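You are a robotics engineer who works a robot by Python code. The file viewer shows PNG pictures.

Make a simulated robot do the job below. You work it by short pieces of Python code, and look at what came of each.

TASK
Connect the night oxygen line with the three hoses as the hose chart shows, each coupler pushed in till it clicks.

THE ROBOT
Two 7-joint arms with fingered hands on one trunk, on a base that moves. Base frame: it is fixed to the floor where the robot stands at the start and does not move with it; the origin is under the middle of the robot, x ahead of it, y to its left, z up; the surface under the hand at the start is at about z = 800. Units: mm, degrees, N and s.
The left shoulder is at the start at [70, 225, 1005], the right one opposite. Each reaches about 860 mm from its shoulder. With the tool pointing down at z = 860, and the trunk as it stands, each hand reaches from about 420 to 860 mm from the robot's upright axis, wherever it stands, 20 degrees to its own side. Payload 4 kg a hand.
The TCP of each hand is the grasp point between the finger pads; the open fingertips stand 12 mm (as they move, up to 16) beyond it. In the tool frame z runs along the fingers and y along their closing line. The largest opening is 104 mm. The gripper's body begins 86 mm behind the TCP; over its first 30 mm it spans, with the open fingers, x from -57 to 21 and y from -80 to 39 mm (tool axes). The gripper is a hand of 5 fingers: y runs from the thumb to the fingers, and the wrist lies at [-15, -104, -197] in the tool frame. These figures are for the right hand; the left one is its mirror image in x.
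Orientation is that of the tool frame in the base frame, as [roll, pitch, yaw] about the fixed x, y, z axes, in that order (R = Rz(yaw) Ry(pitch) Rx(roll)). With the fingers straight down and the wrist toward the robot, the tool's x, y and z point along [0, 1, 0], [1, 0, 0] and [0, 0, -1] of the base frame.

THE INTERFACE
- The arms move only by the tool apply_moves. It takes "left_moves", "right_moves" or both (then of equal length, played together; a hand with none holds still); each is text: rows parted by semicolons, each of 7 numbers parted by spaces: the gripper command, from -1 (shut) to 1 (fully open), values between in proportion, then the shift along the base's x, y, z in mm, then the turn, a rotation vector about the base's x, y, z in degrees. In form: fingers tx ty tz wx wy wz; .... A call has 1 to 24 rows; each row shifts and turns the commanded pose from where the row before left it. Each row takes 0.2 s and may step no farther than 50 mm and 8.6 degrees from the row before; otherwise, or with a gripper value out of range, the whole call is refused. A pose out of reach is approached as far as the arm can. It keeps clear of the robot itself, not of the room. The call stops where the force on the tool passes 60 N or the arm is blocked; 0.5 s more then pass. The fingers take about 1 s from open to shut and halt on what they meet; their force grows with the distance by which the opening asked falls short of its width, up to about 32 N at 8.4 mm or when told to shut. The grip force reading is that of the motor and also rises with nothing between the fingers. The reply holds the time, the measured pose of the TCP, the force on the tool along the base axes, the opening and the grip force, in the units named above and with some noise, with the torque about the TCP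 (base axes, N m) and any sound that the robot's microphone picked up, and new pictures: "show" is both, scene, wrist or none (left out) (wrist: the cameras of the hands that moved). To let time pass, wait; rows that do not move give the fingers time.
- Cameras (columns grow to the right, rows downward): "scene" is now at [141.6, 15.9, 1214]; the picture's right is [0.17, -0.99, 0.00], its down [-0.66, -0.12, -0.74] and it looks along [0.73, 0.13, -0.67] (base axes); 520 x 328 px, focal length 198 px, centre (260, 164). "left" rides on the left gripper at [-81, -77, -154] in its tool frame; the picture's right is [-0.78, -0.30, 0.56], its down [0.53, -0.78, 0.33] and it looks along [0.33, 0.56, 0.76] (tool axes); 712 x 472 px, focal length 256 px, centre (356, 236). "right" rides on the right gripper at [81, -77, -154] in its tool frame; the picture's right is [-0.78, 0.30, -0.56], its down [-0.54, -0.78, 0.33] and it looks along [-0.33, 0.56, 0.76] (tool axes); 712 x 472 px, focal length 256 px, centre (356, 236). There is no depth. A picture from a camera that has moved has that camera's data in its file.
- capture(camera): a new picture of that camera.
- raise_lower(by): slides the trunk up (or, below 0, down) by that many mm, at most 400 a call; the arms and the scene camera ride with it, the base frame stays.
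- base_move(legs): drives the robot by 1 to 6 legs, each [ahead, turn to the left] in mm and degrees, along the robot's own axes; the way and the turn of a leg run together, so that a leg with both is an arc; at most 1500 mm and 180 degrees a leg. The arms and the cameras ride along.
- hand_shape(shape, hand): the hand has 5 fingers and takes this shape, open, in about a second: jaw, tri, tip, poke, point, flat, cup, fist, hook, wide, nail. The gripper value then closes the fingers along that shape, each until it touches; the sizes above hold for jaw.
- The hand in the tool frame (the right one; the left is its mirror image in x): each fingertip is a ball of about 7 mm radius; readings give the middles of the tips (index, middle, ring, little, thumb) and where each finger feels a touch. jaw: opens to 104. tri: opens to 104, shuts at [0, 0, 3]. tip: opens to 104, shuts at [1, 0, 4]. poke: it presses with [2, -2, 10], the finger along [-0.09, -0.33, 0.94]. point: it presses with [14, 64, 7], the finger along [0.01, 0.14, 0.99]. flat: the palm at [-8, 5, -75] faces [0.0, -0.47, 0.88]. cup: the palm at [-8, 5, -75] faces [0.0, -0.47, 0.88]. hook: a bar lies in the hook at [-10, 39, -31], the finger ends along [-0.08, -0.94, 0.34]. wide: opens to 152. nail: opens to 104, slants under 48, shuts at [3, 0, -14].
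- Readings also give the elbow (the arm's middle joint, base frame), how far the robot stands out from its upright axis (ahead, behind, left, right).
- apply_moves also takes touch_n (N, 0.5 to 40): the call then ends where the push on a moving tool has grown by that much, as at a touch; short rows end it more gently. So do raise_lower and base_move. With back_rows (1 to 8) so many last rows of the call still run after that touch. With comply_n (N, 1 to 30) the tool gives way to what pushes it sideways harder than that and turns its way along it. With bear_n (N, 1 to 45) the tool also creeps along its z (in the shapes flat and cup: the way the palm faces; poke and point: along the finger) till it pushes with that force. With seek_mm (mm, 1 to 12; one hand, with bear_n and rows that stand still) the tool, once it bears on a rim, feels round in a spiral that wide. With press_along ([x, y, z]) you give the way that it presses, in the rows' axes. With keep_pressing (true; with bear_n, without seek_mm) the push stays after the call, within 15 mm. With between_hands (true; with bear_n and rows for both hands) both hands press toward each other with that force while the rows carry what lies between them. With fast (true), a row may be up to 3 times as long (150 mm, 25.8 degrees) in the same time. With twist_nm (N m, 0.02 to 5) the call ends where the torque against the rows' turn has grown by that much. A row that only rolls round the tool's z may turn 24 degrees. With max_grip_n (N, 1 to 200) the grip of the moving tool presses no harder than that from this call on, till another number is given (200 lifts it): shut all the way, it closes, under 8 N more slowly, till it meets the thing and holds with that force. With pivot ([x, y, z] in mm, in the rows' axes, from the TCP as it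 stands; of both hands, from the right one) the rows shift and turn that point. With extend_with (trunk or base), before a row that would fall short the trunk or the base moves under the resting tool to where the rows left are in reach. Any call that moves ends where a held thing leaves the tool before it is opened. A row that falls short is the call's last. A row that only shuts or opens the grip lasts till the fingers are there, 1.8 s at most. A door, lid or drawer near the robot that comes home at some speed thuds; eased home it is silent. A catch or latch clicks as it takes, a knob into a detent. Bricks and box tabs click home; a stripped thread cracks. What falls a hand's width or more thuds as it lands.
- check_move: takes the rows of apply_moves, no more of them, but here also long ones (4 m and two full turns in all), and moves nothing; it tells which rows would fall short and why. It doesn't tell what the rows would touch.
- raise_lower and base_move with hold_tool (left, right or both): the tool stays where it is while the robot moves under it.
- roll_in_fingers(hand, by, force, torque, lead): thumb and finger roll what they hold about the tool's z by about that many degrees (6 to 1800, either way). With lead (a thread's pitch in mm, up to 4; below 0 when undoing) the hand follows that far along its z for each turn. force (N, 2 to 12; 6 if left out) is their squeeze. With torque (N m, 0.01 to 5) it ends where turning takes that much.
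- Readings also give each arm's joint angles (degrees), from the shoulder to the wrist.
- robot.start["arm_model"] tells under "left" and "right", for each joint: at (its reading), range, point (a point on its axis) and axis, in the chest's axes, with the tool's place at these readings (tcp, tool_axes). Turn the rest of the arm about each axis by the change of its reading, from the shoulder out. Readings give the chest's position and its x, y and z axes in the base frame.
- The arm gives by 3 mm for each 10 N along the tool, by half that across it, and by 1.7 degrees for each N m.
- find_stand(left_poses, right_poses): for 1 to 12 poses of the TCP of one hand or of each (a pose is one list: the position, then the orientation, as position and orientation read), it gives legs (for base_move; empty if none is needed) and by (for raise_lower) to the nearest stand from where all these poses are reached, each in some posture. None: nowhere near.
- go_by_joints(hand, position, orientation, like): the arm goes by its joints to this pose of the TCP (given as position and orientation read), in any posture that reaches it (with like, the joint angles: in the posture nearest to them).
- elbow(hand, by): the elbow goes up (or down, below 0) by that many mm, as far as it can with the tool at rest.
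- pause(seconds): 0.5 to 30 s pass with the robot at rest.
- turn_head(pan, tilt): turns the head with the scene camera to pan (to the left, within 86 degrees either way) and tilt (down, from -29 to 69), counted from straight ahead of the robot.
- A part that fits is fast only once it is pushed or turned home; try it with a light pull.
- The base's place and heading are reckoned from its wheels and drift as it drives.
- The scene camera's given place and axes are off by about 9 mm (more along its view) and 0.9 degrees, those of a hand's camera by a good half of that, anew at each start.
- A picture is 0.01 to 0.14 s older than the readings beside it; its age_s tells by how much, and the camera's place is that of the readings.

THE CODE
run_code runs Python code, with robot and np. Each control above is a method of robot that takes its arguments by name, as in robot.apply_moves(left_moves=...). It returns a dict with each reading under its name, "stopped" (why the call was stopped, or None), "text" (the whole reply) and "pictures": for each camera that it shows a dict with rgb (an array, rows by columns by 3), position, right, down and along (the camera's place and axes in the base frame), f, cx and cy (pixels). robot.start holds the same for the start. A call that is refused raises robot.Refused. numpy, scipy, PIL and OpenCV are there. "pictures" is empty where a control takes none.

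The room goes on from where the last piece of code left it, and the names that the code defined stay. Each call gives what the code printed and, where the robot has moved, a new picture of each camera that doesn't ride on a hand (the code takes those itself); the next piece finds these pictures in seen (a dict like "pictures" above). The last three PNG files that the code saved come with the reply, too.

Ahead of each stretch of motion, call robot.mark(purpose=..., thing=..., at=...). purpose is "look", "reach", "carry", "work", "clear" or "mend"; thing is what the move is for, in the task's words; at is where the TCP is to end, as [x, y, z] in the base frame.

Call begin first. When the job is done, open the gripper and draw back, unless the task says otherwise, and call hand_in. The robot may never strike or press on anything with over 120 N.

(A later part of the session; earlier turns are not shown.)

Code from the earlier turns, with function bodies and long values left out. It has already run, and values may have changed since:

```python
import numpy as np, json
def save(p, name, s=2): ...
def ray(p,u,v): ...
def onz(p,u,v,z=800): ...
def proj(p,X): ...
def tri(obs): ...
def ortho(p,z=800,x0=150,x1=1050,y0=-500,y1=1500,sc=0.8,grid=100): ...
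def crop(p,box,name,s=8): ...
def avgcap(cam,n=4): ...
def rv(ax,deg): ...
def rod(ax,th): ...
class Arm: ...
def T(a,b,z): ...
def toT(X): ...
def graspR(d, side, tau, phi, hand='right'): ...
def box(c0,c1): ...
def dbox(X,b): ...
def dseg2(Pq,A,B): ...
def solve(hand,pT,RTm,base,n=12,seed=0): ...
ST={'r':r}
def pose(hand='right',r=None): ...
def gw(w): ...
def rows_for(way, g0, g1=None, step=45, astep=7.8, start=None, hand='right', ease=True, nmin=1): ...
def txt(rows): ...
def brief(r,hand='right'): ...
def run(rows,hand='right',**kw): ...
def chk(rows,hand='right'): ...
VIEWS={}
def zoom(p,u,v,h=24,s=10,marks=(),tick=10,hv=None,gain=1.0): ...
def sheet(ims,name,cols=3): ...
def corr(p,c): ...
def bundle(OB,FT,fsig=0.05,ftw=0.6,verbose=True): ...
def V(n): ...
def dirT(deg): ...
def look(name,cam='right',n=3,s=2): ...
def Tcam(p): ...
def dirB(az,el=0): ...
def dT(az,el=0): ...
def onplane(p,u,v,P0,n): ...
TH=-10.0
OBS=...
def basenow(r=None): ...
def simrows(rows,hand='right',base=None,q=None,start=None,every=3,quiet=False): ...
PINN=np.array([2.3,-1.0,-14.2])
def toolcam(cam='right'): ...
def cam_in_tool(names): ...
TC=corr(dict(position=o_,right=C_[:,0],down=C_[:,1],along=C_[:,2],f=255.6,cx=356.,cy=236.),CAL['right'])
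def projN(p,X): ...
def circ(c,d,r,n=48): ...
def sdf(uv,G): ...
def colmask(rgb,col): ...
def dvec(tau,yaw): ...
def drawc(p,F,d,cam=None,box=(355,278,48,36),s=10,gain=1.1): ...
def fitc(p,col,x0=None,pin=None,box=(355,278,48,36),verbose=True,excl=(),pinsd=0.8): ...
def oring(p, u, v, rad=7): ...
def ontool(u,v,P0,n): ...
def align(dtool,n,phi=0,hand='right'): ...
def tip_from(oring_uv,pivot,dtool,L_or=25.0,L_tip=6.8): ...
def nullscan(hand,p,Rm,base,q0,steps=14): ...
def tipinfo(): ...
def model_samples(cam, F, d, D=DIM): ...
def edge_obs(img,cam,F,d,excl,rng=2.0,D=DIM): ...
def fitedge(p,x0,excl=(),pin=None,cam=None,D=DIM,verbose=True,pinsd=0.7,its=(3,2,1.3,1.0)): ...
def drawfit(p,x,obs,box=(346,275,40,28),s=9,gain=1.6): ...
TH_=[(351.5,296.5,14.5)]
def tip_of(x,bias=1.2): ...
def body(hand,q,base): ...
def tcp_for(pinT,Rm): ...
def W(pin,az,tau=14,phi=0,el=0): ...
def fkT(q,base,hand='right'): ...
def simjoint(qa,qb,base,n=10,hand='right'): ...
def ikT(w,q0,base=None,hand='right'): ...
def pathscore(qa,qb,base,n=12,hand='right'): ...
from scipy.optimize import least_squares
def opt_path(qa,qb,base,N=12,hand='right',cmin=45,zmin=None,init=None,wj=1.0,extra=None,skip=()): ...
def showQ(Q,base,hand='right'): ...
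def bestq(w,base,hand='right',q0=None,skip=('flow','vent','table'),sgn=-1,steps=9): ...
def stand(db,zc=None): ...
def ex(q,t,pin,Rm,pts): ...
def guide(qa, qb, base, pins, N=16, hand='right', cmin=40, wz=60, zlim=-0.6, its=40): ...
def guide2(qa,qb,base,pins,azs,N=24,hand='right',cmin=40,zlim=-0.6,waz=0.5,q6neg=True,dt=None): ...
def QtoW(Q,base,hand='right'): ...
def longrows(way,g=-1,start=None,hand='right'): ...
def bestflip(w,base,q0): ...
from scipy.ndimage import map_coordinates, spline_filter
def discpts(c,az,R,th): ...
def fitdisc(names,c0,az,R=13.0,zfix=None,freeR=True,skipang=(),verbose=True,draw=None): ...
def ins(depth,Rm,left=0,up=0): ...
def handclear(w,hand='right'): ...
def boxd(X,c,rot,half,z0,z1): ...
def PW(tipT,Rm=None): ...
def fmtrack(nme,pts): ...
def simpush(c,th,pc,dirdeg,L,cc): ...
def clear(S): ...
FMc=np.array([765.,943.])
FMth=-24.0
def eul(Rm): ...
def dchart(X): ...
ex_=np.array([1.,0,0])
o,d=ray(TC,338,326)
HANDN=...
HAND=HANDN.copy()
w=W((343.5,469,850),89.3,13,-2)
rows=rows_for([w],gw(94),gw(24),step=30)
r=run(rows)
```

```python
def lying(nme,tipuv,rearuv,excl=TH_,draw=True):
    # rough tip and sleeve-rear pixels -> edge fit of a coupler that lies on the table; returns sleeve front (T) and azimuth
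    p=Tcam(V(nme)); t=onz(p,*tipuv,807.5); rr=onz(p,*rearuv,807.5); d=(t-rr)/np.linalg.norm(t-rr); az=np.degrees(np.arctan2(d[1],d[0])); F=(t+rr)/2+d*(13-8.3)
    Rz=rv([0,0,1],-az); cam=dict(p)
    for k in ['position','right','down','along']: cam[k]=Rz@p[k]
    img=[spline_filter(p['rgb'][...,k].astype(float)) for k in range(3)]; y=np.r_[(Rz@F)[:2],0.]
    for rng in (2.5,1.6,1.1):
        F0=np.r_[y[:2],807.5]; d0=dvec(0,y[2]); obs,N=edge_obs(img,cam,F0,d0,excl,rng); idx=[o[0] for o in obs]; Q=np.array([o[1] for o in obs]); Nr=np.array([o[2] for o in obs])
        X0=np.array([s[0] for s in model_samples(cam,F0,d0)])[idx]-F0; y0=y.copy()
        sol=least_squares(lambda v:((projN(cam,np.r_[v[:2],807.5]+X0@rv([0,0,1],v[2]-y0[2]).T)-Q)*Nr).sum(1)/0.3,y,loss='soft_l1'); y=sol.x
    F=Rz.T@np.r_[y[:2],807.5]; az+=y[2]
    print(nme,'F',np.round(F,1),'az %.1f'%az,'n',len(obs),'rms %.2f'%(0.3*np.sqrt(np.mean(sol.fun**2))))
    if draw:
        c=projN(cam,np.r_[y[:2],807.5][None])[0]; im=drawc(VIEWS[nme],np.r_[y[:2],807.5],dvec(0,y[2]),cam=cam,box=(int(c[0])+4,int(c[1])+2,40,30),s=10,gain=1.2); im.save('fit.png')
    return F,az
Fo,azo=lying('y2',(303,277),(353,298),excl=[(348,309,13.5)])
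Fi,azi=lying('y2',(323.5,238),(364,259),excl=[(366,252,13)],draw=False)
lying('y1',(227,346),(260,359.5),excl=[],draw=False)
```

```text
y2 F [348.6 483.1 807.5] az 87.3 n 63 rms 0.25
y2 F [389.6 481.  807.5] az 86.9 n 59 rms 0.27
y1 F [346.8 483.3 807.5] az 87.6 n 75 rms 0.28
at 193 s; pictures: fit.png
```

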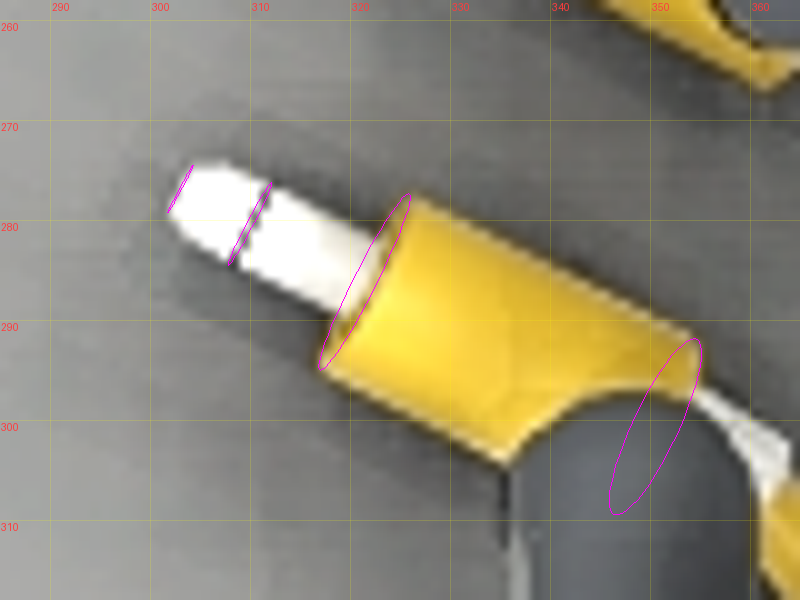

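```python
def pick_down(F,az,tau=13,phi=-2,off=0,g=gw(23),back=15):
    pin=F-dirB(az)*back+dirB(az+90)*off
    w=W((pin[0],pin[1],816),az,tau,phi)
    rows=rows_for([w],g,step=14,astep=4,ease=False)+[np.r_[g,0,0,-2.0,0,0,0] for i in range(8)]
    r=run(rows,touch_n=3); p0,R0=pose()
    print('pinch',toT(p0+R0@PINN),'want',np.round(pin,1),r['right_fingertips'][0],r['right_fingertips'][4],r.get('right_touch'))
    return r
r=pick_down(Fo,azo,off=1.8,phi=-3)
look('y3'); zoom(VIEWS['y3'],355,275,h=70,s=7,hv=65,gain=1.3).save('z.png')
```

```text
t 195.2 stop stopped in row 6 (right hand): the force on the tool changed by as much as was asked; the commanded pose now lies on the row's line, as far along as the tool got | T [347.7 469.2 800.5] ori [176.6, -13.6, 78.6] F [0.5, 0.5, 0.1] w 23.3 gf 0.1 q [18.6, 45.8, -60.5, 97.5, 6.8, -95.7, 149.2] elb [ 434.7  213.4 1105.3]
   >> right joints allow a turn about the tool's z of: [80.0, -130.0] | stopped in row 6 (right hand): the force on the tool changed by as much as was asked; the commanded pose now lies on the row's line, as far along as the tool got
pinch [345.8 468.2 814.8] want [346.  468.2 807.5] [3.1, 18.9, -14.3] [1.7, -18.6, -14.5] None
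at 195 s; pictures: scene, y3.png, z.png
```

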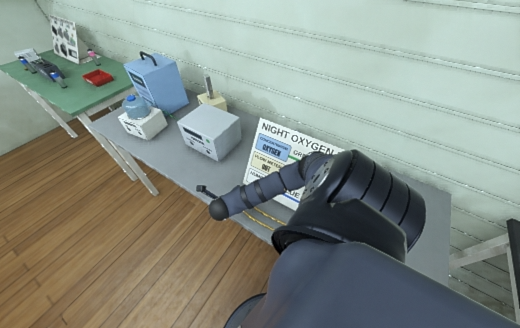

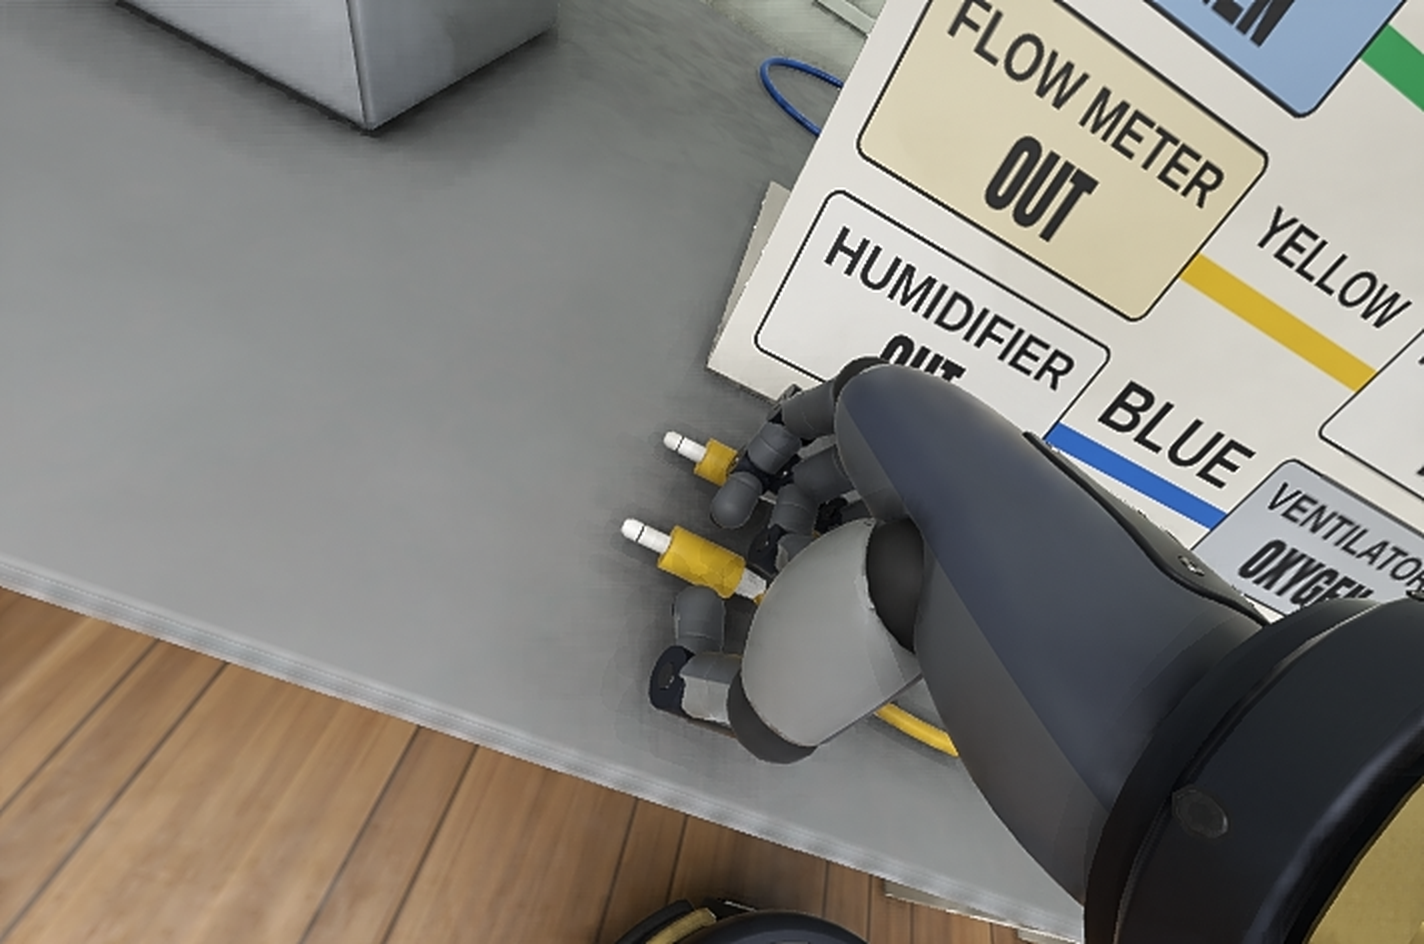

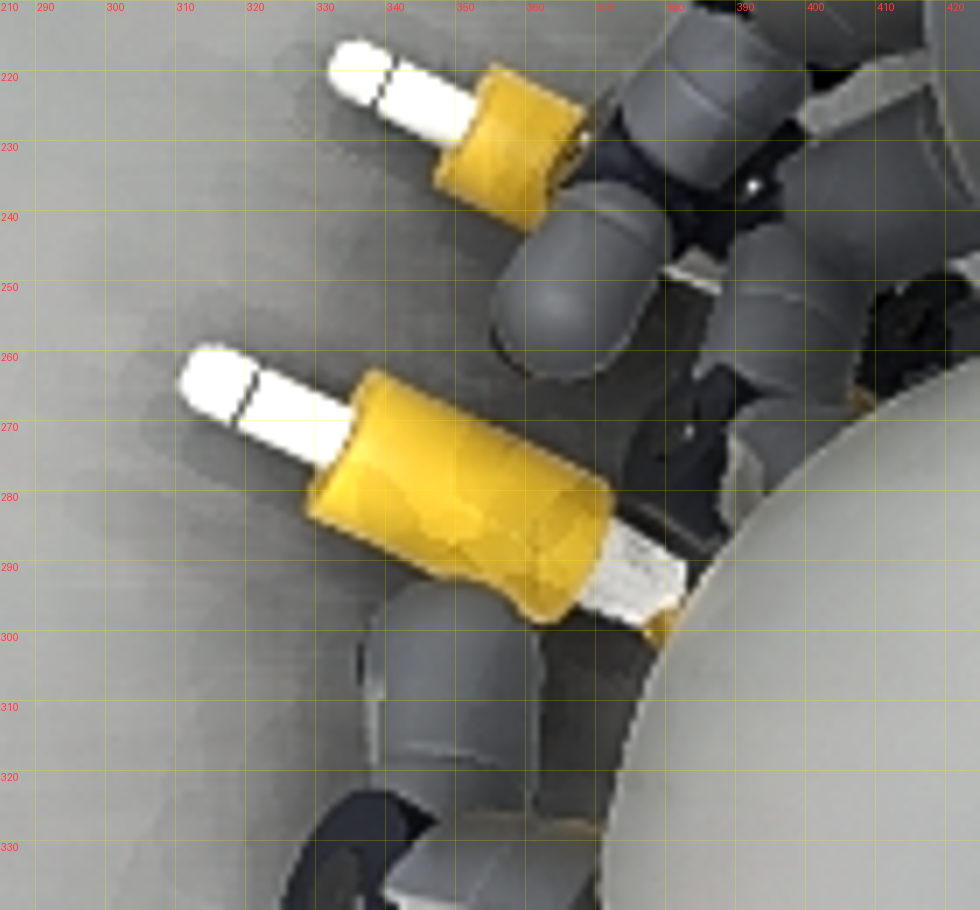

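```python
Fo2,azo2=lying('y3',(310.5,263.5),(367,289),excl=[(349,305,13.5)])
Fi2,azi2=lying('y3',(331.5,218.5),(375,239),excl=[(366,250,14),(380,228,16)],draw=False)
p0,R0=pose()
for nm,pt in [('idx tip',[3.1,18.9,-14.3]),('DIP',[4,30,-25]),('thumb',[1.7,-18.6,-14.5])]: print(nm,toT(p0+R0@np.array(pt)))
print(ST['r']['text'])
```

```text
y3 F [347.7 482.4 807.5] az 87.3 n 71 rms 0.28
y3 F [389.2 480.4 807.5] az 87.0 n 40 rms 0.23
idx tip [365.7 468.2 816.2]
DIP [376.1 466.1 827.4]
thumb [328.2 468.2 813.9]
time: 195.2
left_position: [-148.1, 513.9, 1264.4]
left_orientation: [-179.9, 0.0, 170.4]
left_force: [-0.7, 0.4, 0.0]
left_ft_torque: [0.0, 0.01, -0.02]
left_width: 103.8
left_finger_force: 0.1
left_shape: jaw
left_fingertips: [[-5.6, 57.5, 3.5], [11.0, 60.2, 4.0], [27.6, 59.7, 0.4], [43.1, 57.3, -18.6], [0.9, -59.5, 2.2]]
left_joint angles: [71.2, 52.2, -36.4, 134.0, 69.6, -113.5, 62.1]
left_elbow: [-429.5, 404.6, 1277.9]
right_position: [423.9, 401.7, 800.5]
right_orientation: [176.6, -13.6, 78.6]
right_force: [0.5, 0.5, 0.1]
right_ft_torque: [-0.03, -0.04, 0.02]
right_width: 23.3
right_finger_force: 0.1
right_shape: nail
right_fingertips: [[3.1, 18.9, -14.3], [-9.1, -3.8, -47.1], [-25.2, -7.4, -55.9], [-36.0, -7.8, -62.0], [1.7, -18.6, -14.5]]
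right_joint angles: [18.6, 45.8, -60.5, 97.5, 6.8, -95.7, 149.2]
right_elbow: [465.2, 134.7, 1105.3]
right joints allow a turn about the tool's z of: [80.0, -130.0]
trunk travel left (down, up): [-826.0, 114.0]
robot x, y, heading: [-4.4, 54.9, 80.5]
stands out: [506.0, 270.0, 555.0, 529.0]
chest position: [-4.6, 54.5, 1330.4]
chest axes: [[0.1667, 0.986, 0.0], [-0.986, 0.1667, -0.0001], [-0.0001, 0.0, 1.0]]
head pan, tilt: [-57.9, 49.9]
stopped in row 6 (right hand): the force on the tool changed by as much as was asked; the commanded pose now lies on the row's line, as far along as the tool got
at 195 s; pictures: fit.png
```

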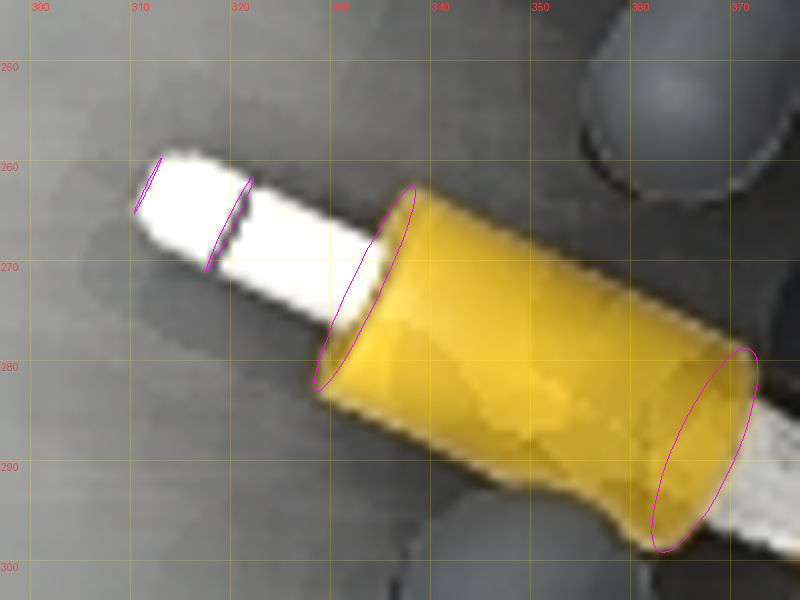

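```python
g=gw(23)
r=run([np.r_[g,0,0,-1.8,0,0,0] for i in range(7)],touch_n=3); p0,R0=pose(); pz=toT(p0+R0@PINN); print(pz,r.get('right_touch'))
if pz[2]<810:
    r=run([np.r_[-1,0,0,0,0,0,0]]*3,max_grip_n=13,bear_n=3,press_along=[0,0,-1]); p0,R0=pose()
    print(toT(p0+R0@PINN),r['right_fingertips'][0],r['right_fingertips'][4],r.get('right_touch'))
look('y4',n=4)
x,obs=fitedge(VIEWS['y4'],np.r_[17,-0.5,-10.5,13,0],TH_); drawfit(VIEWS['y4'],x,obs,gain=1.1).save('fit.png')
```

```text
t 196.1 stop stopped in row 2 (right hand): the force on the tool changed by as much as was asked; the commanded pose now lies on the row's line, as far along as the tool got | T [347.7 467.1 801.3] ori [176.6, -13.6, 78.5] F [0.3, 0.7, 0.9] w 23.3 gf 0.0 q [18.6, 45.9, -60.4, 97.4, 6.8, -95.7, 149.1] elb [ 434.7  213.4 1105.3]
   >> right joints allow a turn about the tool's z of: [80.0, -130.0] | stopped in row 2 (right hand): the force on the tool changed by as much as was asked; the commanded pose now lies on the row's line, as far along as the tool got
[345.8 466.  815.6] [[-2.4, 37.6, -17.4], None, None, None, None]
F [14.9  2.  -6.6] tau 28.6 yaw 7.4 tip [29.4  4.2  1.3] n 32 rms 0.45 {'f': -0.18, 'r': 0.13, 'o': 0.17} axis@pinch [  3.5   0.3 -12.8]
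at 196 s; pictures: scene, y4.png, fit.png
```

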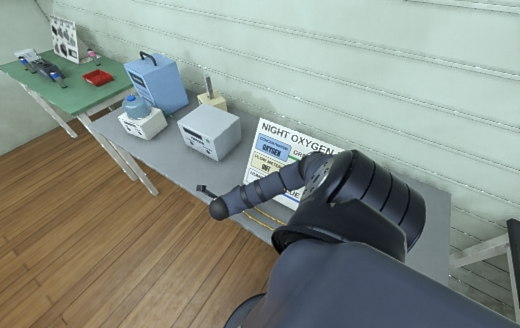

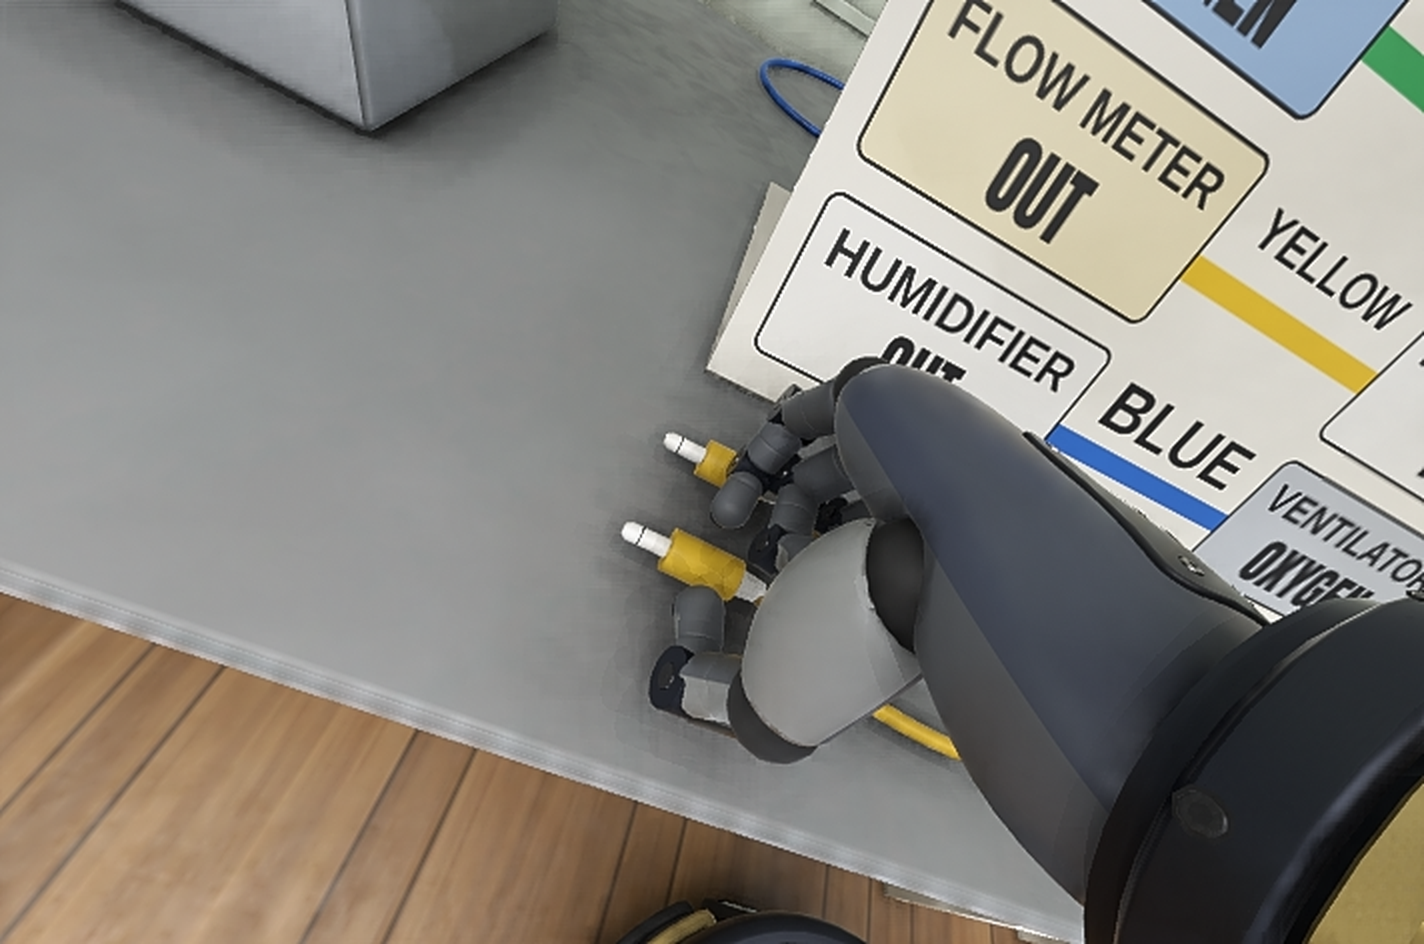

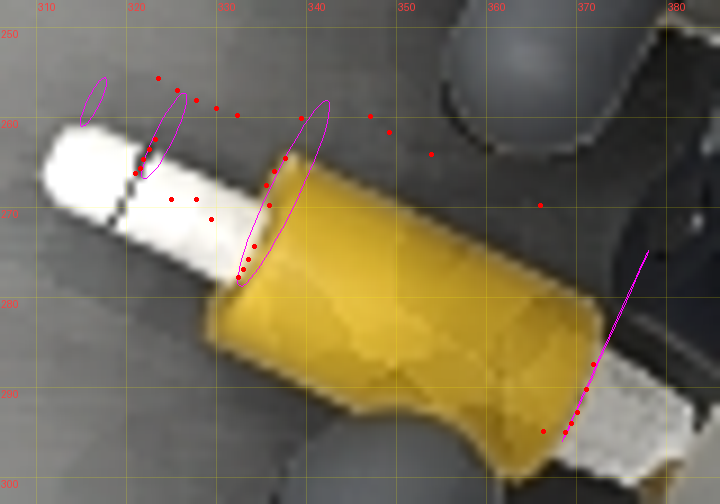

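```python
rows=[np.r_[g,T(-2.5,0.5,-0.2),0,0,0]]*2+[np.r_[g,T(-1.7,0,-1.6),0,0,0]]*2+[np.r_[g,0,0,-1.6,0,0,0]]*6
r=run(rows,touch_n=4); p0,R0=pose(); pz=toT(p0+R0@PINN); print(pz,r.get('right_touch'))
if pz[2]<809.5:
    r=run([np.r_[-1,0,0,0,0,0,0]]*3,max_grip_n=13,bear_n=3,press_along=[0,0,-1]); p0,R0=pose()
    print(toT(p0+R0@PINN),r['right_fingertips'][0],r['right_fingertips'][4],r.get('right_touch'))
look('y5',n=4)
x,obs=fitedge(VIEWS['y5'],np.r_[17,-0.5,-10.5,13,0],TH_); drawfit(VIEWS['y5'],x,obs,gain=1.1).save('fit.png')
```

```text
t 198.5 stop stopped in row 10 (right hand): the force on the tool changed by as much as was asked; the commanded pose now lies on the row's line, as far along as the tool got | T [340.4 471.7 793.8] ori [176.8, -13.5, 78.5] F [0.4, -0.8, 2.0] w 23.7 gf 0.1 q [18.6, 44.0, -60.4, 95.8, 6.0, -95.5, 149.0] elb [ 425.8  212.6 1099.3]
   >> right joints allow a turn about the tool's z of: [200.0, -130.0] | stopped in row 10 (right hand): the force on the tool changed by as much as was asked; the commanded pose now lies on the row's line, as far along as the tool got
[338.5 470.7 808.1] [None, None, None, None, [-2.4, -22.6, -8.0]]
t 200.8 stop None | T [341.  469.2 793. ] ori [176.7, -13.6, 78.4] F [0.3, -0.2, 4.0] w 9.2 gf 13.8 q [18.4, 43.9, -60.4, 95.5, 5.8, -95.4, 149.1] elb [ 428.6  214.5 1096.7]
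   >> right joints allow a turn about the tool's z of: [200.0, -130.0]
[339.2 468.2 807.3] [3.5, 11.2, -14.7] [2.7, -13.7, -16.3] [[3.4, 7.2, -14.0], None, None, None, [3.5, -7.6, -16.2]]
F [ 15.9  -0.9 -10. ] tau 14.5 yaw -2.6 tip [32.  -1.7 -5.9] n 65 rms 0.24 {'f': -0.05, 'r': -0.02, 'o': 0.04} axis@pinch [  3.5  -0.3 -13.3]
at 201 s; pictures: scene, y5.png, fit.png
```

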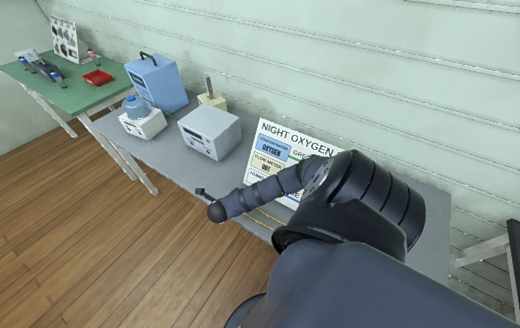

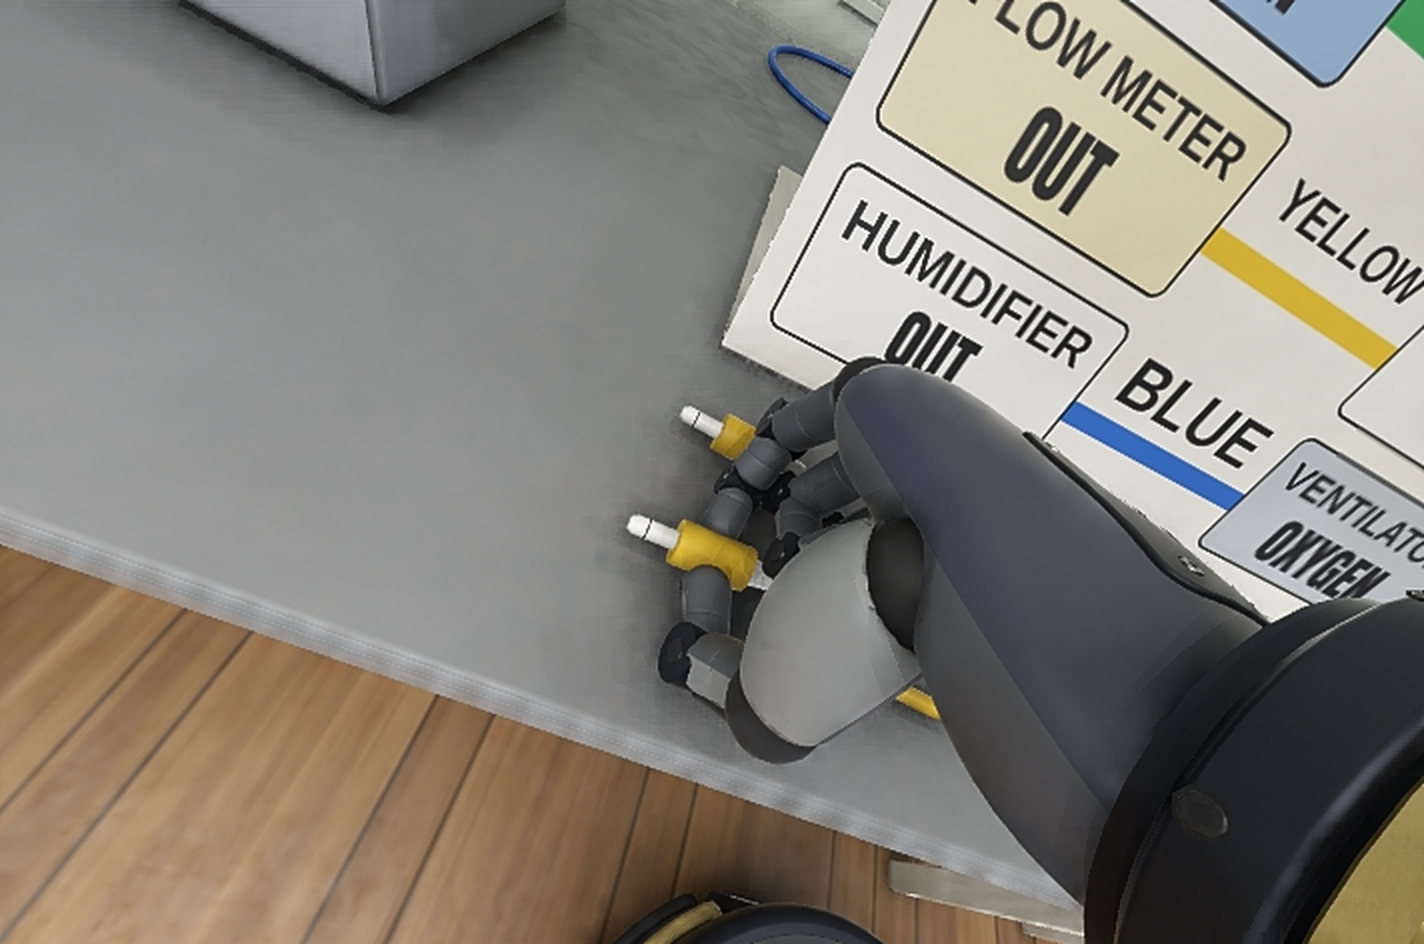

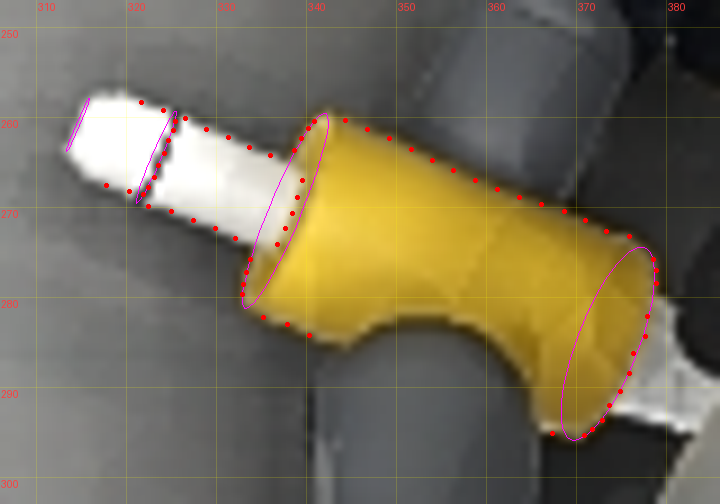

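```python
CONc=np.array([670.,1264.]); HUMc=np.array([451.,1166.])
def clear(S):
    X=S[:,:3]; out={k:(dbox(X,OBS[k])-S[:,3]).min() for k in ('vent','handle','wall')}
    out['chart']=(dchart(X)-S[:,3]).min(); rr=np.hypot(X[:,0]-453,X[:,1]-1168)
    out['bottle']=(np.hypot(np.maximum(rr-30,0),np.maximum(X[:,2]-965,0))-24-S[:,3]).min()
    out['cap']=(np.hypot(np.maximum(rr-20,0),np.maximum(X[:,2]-1003,0))-S[:,3]).min()
    out['conc']=(boxd(X,CONc,-4.8,(100,101),800,1063)-S[:,3]).min(); out['hum']=(boxd(X,HUMc,7.7,(75,79),800,912)-S[:,3]).min()
    out['flow']=(boxd(X,FMc,FMth,(60,71),800,902)-S[:,3]).min(); out['tube']=(boxd(X,FMc+[-5,3],FMth,(20,16),900,1045)-S[:,3]).min()
    return out
def hclear(w):
    S=np.array([np.r_[toT(w[0]+w[1]@h[:3]),h[3]] for h in np.r_[HAND,[[-15,-104,-197,37]]]]); return {k:round(v) for k,v in clear(S).items() if v<40}
outT=np.r_[FMc+rv([0,0,1],FMth)[:2,:2]@[-61,-34.5],842.2]; nO=dirB(FMth); lO=dirB(FMth+90); print(outT)
for phi in (0,-6,-12,-18):
    print(phi,[hclear(W(outT-nO*d,FMth,10,phi)) for d in (52,32,14)])
wview=W(outT-nO*122+lO*0+[0,0,48],FMth+4,11,3); print(hclear(wview))
p0,R0=pose()
wl=W((337,480,868),87,13,0); rows1=rows_for([(p0+[0,0,8],R0),wl],-1,step=16); q,st=simrows(rows1,quiet=True)
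b1=stand(505); d=T(b1[0]-basenow()[0],b1[1]-basenow()[1],0); st=(st[0]+d,st[1]); print(toT(st[0]))
wl2=[W((410,1005,885),62,13,0),W((520,990,895),22,12,3)]
rows2=rows_for(wl2,-1,step=30,start=st); q,st=simrows(rows2,base=b1,q=q,start=st,every=3)
for db in (600,700,800,900,1000,1060):
    b2=stand(db); q,e=ikT(st,q,b2); S,pts=body('right',q,b2); print(db,np.round(q),round(e,3),np.round(pts[3]),{k:round(v) for k,v in clear(S).items() if v<40})
rows3=rows_for([wview,W(outT-nO*52,FMth,10,-10),W(outT-nO*14,FMth,10,-10)],-1,step=25,start=st); simrows(rows3,base=b2,q=q,start=st,every=2)
fw=dirB(basenow()[2]+TH)
allw=[wl]+[(w[0]-fw*505,w[1]) for w in wl2]+[(wl2[-1][0]-fw*k,wl2[-1][1]) for k in (650,800,950,1060)]+[(w[0]-fw*1060,w[1]) for w in [wview,W(outT-nO*52,FMth,10,-10),W(outT-nO*14,FMth,10,-10)]]
chk(longrows(allw))
```

```text
[695.2 936.3 842.2]
0 [{'vent': 23, 'tube': 20}, {'vent': 15, 'flow': 22, 'tube': 10}, {'vent': 7, 'flow': 4, 'tube': 8}]
-6 [{'vent': 26, 'conc': 39, 'tube': 33}, {'vent': 18, 'flow': 22, 'tube': 25}, {'vent': 10, 'flow': 4, 'tube': 24}]
-12 [{'vent': 29, 'conc': 23}, {'vent': 21, 'conc': 30, 'flow': 22}, {'vent': 14, 'conc': 36, 'flow': 4, 'tube': 39}]
-18 [{'vent': 33, 'conc': 9}, {'vent': 25, 'conc': 16, 'flow': 22}, {'vent': 18, 'conc': 22, 'flow': 4}]
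{}
worst (66, 'chart', 0)
[333.6 985.9 853.6]
2 [ 391.4 1001.7  867.4] q [  23.   48.  -48.   97.   20. -106.  151.] err 0.000 elb [ 442.  733. 1124.] hum 63
5 [ 453.  1007.4  875.9] q [  25.   47.  -40.   85.   27. -109.  157.] err 0.000 elb [ 439.  745. 1127.] hum 42
8 [510.8 994.1 880.5] q [  27.   48.  -32.   72.   32. -111.  163.] err 0.000 elb [ 441.  751. 1132.] vent 45
9 [520.7 990.  880.6] q [  27.   48.  -30.   70.   33. -111.  164.] err 0.000 elb [ 441.  752. 1134.] vent 43
worst (42, 'hum', 5)
600 [   3.   56.  -18.   91.   39. -111.  172.] 0.0 [ 476.  757. 1144.] {}
700 [ -27.   54.    7.  107.   34. -110.  171.] 0.0 [ 472.  757. 1149.] {}
800 [ -54.   50.   22.  117.   33. -102.  172.] 0.0 [ 460.  770. 1192.] {}
900 [-66.  30.  33. 122.  21. -95. 158.] 0.0 [ 381.  778. 1201.] {}
1000 [-65.   4.  47. 121.  11. -84. 132.] 0.0 [ 244.  834. 1179.] {}
1060 [-66.  -4.  54. 117.  12. -75. 122.] 0.0 [ 197.  888. 1184.] {}
1 [534.2 991.  880.3] q [-61.  -0.  57. 114.  14. -85. 127.] err 0.000 elb [ 219.  901. 1161.] vent 51
3 [555.7 989.7 878.8] q [-55.   5.  62. 107.  17. -96. 134.] err 0.000 elb [ 251.  923. 1134.] vent 50
5 [580.7 986.1 876.2] q [ -49.   12.   66.   98.   18. -104.  140.] err 0.000 elb [ 288.  949. 1115.] conc 41
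7 [611.2 973.8 852.8] q [ -45.   20.   63.   82.   16. -104.  141.] err 0.000 elb [ 332.  976. 1110.] conc 29
9 [648.3 953.4 828.2] q [-40.  30.  59.  61.  13. -99. 140.] err 0.000 elb [ 382. 1015. 1112.] conc 27
11 [681.2 938.7 828.2] q [-38.  36.  59.  48.  14. -93. 136.] err 0.000 elb [ 411. 1036. 1123.] flow 4
worst (4, 'flow', 11)
10 rows: every row is in reach
right fingertips at the last pose, as now bent (base frame): [[654.0, -245.0, 843.0], [649.0, -216.0, 882.0], [637.0, -204.0, 885.0], [627.0, -196.0, 888.0], [667.0, -225.0, 841.0]]
at 201 s; pictures: scene
```

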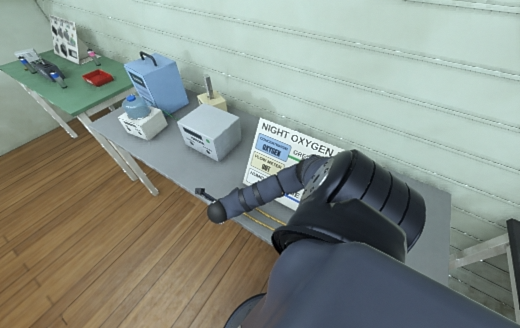

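```python
robot.mark(purpose='carry',thing='yellow hose coupler to FLOW METER OUT',at=[float(v) for v in W(outT-nO*52,FMth,10,-10)[0]])
r=run(rows1)
if not r['stopped']:
    r=robot.base_move(legs=[[505,0]]); ST['r']=r; brief(r); print(r['robot x, y, heading'],basenow())
look('y6'); look('s8','scene')
```

```text
t 202.3 stop None | T [336.5 482.4 854.1] ori [179.9, -12.8, 76.9] F [-0.1, 0.0, -0.3] w 9.2 gf 11.2 q [20.3, 47.9, -54.9, 105.2, 12.3, -101.6, 145.2] elb [ 444.4  216.7 1115.3]
   >> right joints allow a turn about the tool's z of: [50.0, -360.0]
t 205.4 stop None | T [332.9 986.8 854.1] ori [179.9, -12.9, 76.6] F [-0.1, -1.0, -0.3] w 9.4 gf 11.1 q [20.2, 47.9, -54.9, 105.1, 12.3, -101.5, 145.2] elb [ 440.3  720.9 1117.7]
   >> heard: thud
[77.4, 553.5, 80.3] (np.float64(-19.06186228625895), np.float64(557.8651677656347), 90.3, np.float64(1331.4))
at 209 s; pictures: scene, y6.png, s8.png
```

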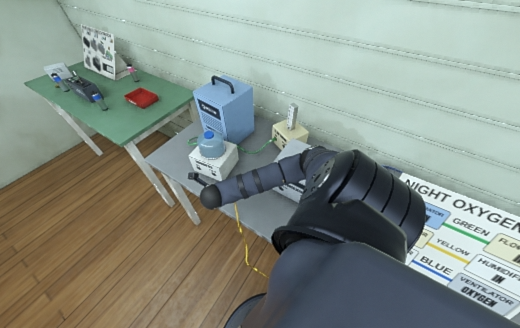

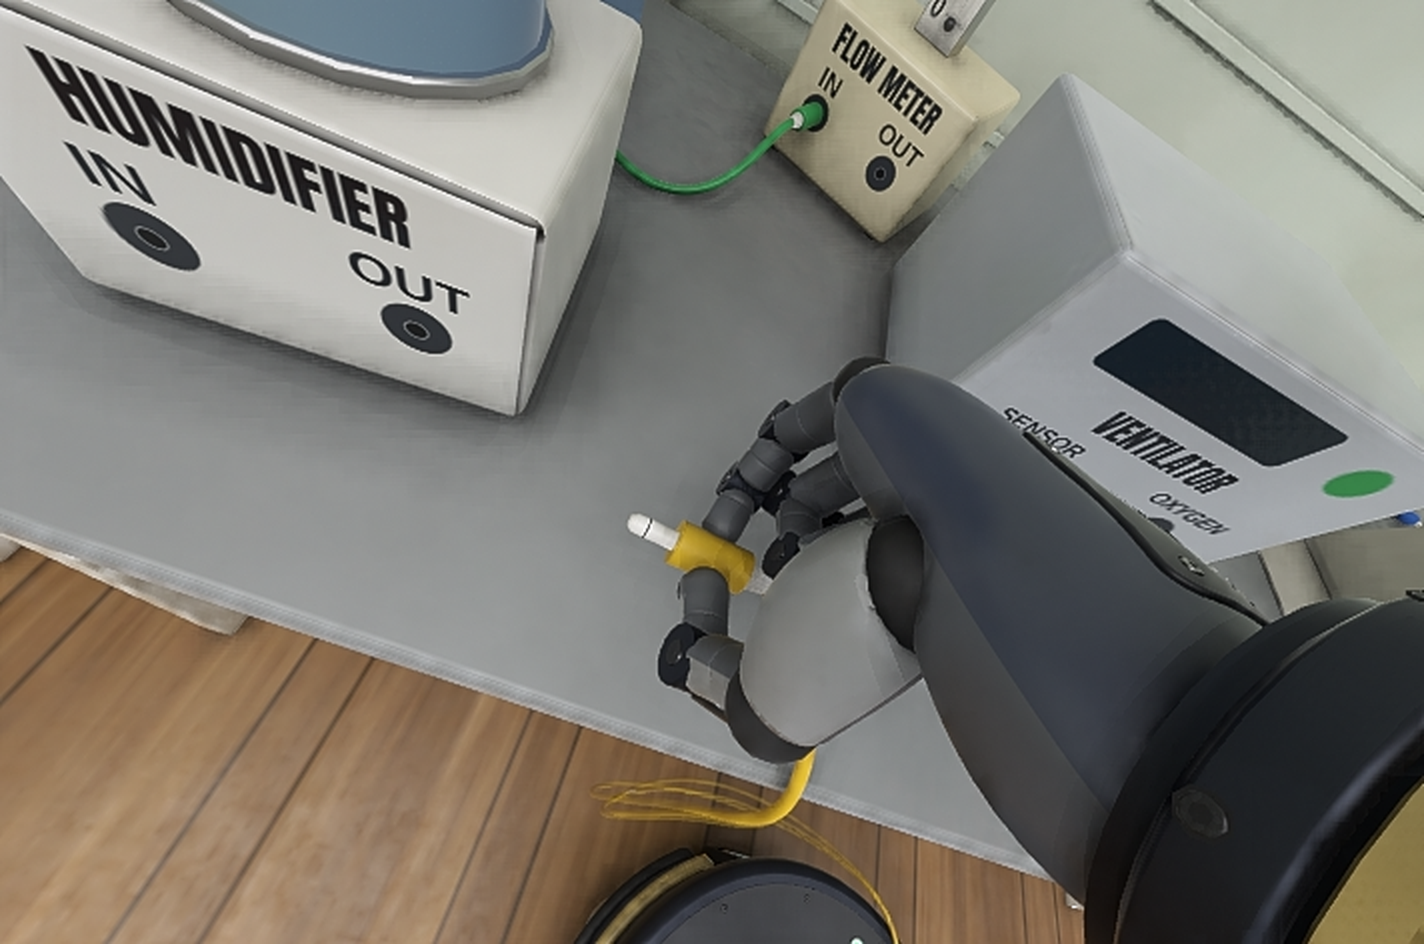

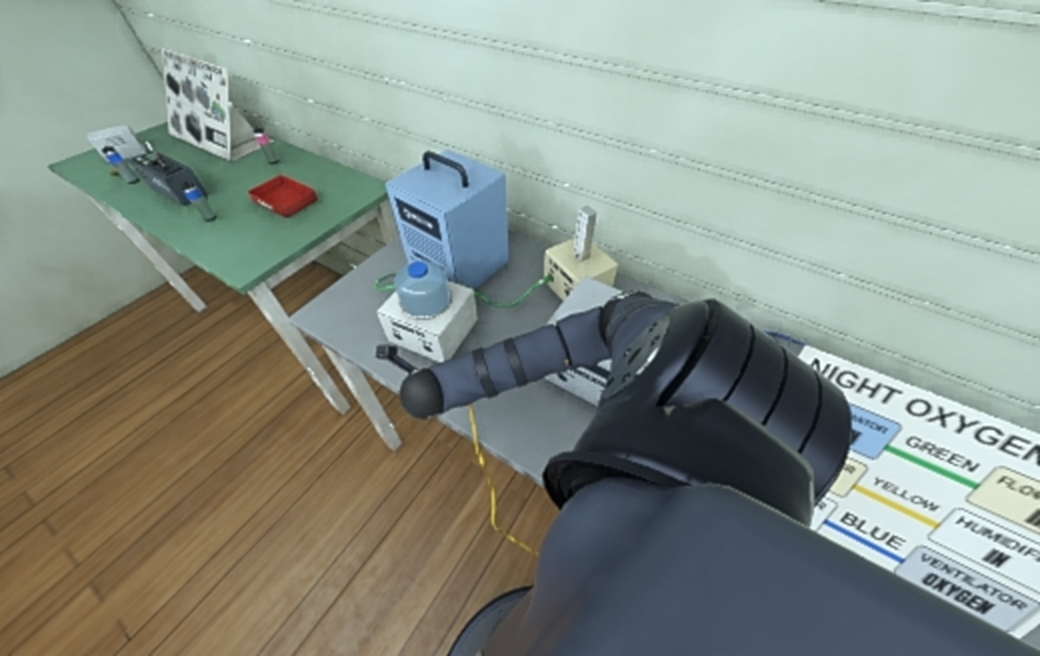

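```python
r=robot.pause(seconds=1.5); ST['r']=r; brief(r)
look('y7',n=2); look('s9','scene',n=2); look('l7','left',n=2)
```

```text
t 210.6 stop None | T [335.2 987.4 853.4] ori [179.9, -12.9, 76.6] F [-0.7, -0.3, -0.7] w 8.8 gf 11.4 q [20.2, 47.9, -54.9, 105.1, 12.2, -101.5, 145.2] elb [ 440.3  720.9 1117.7]
at 211 s; pictures: scene, y7.png, s9.png, l7.png
```

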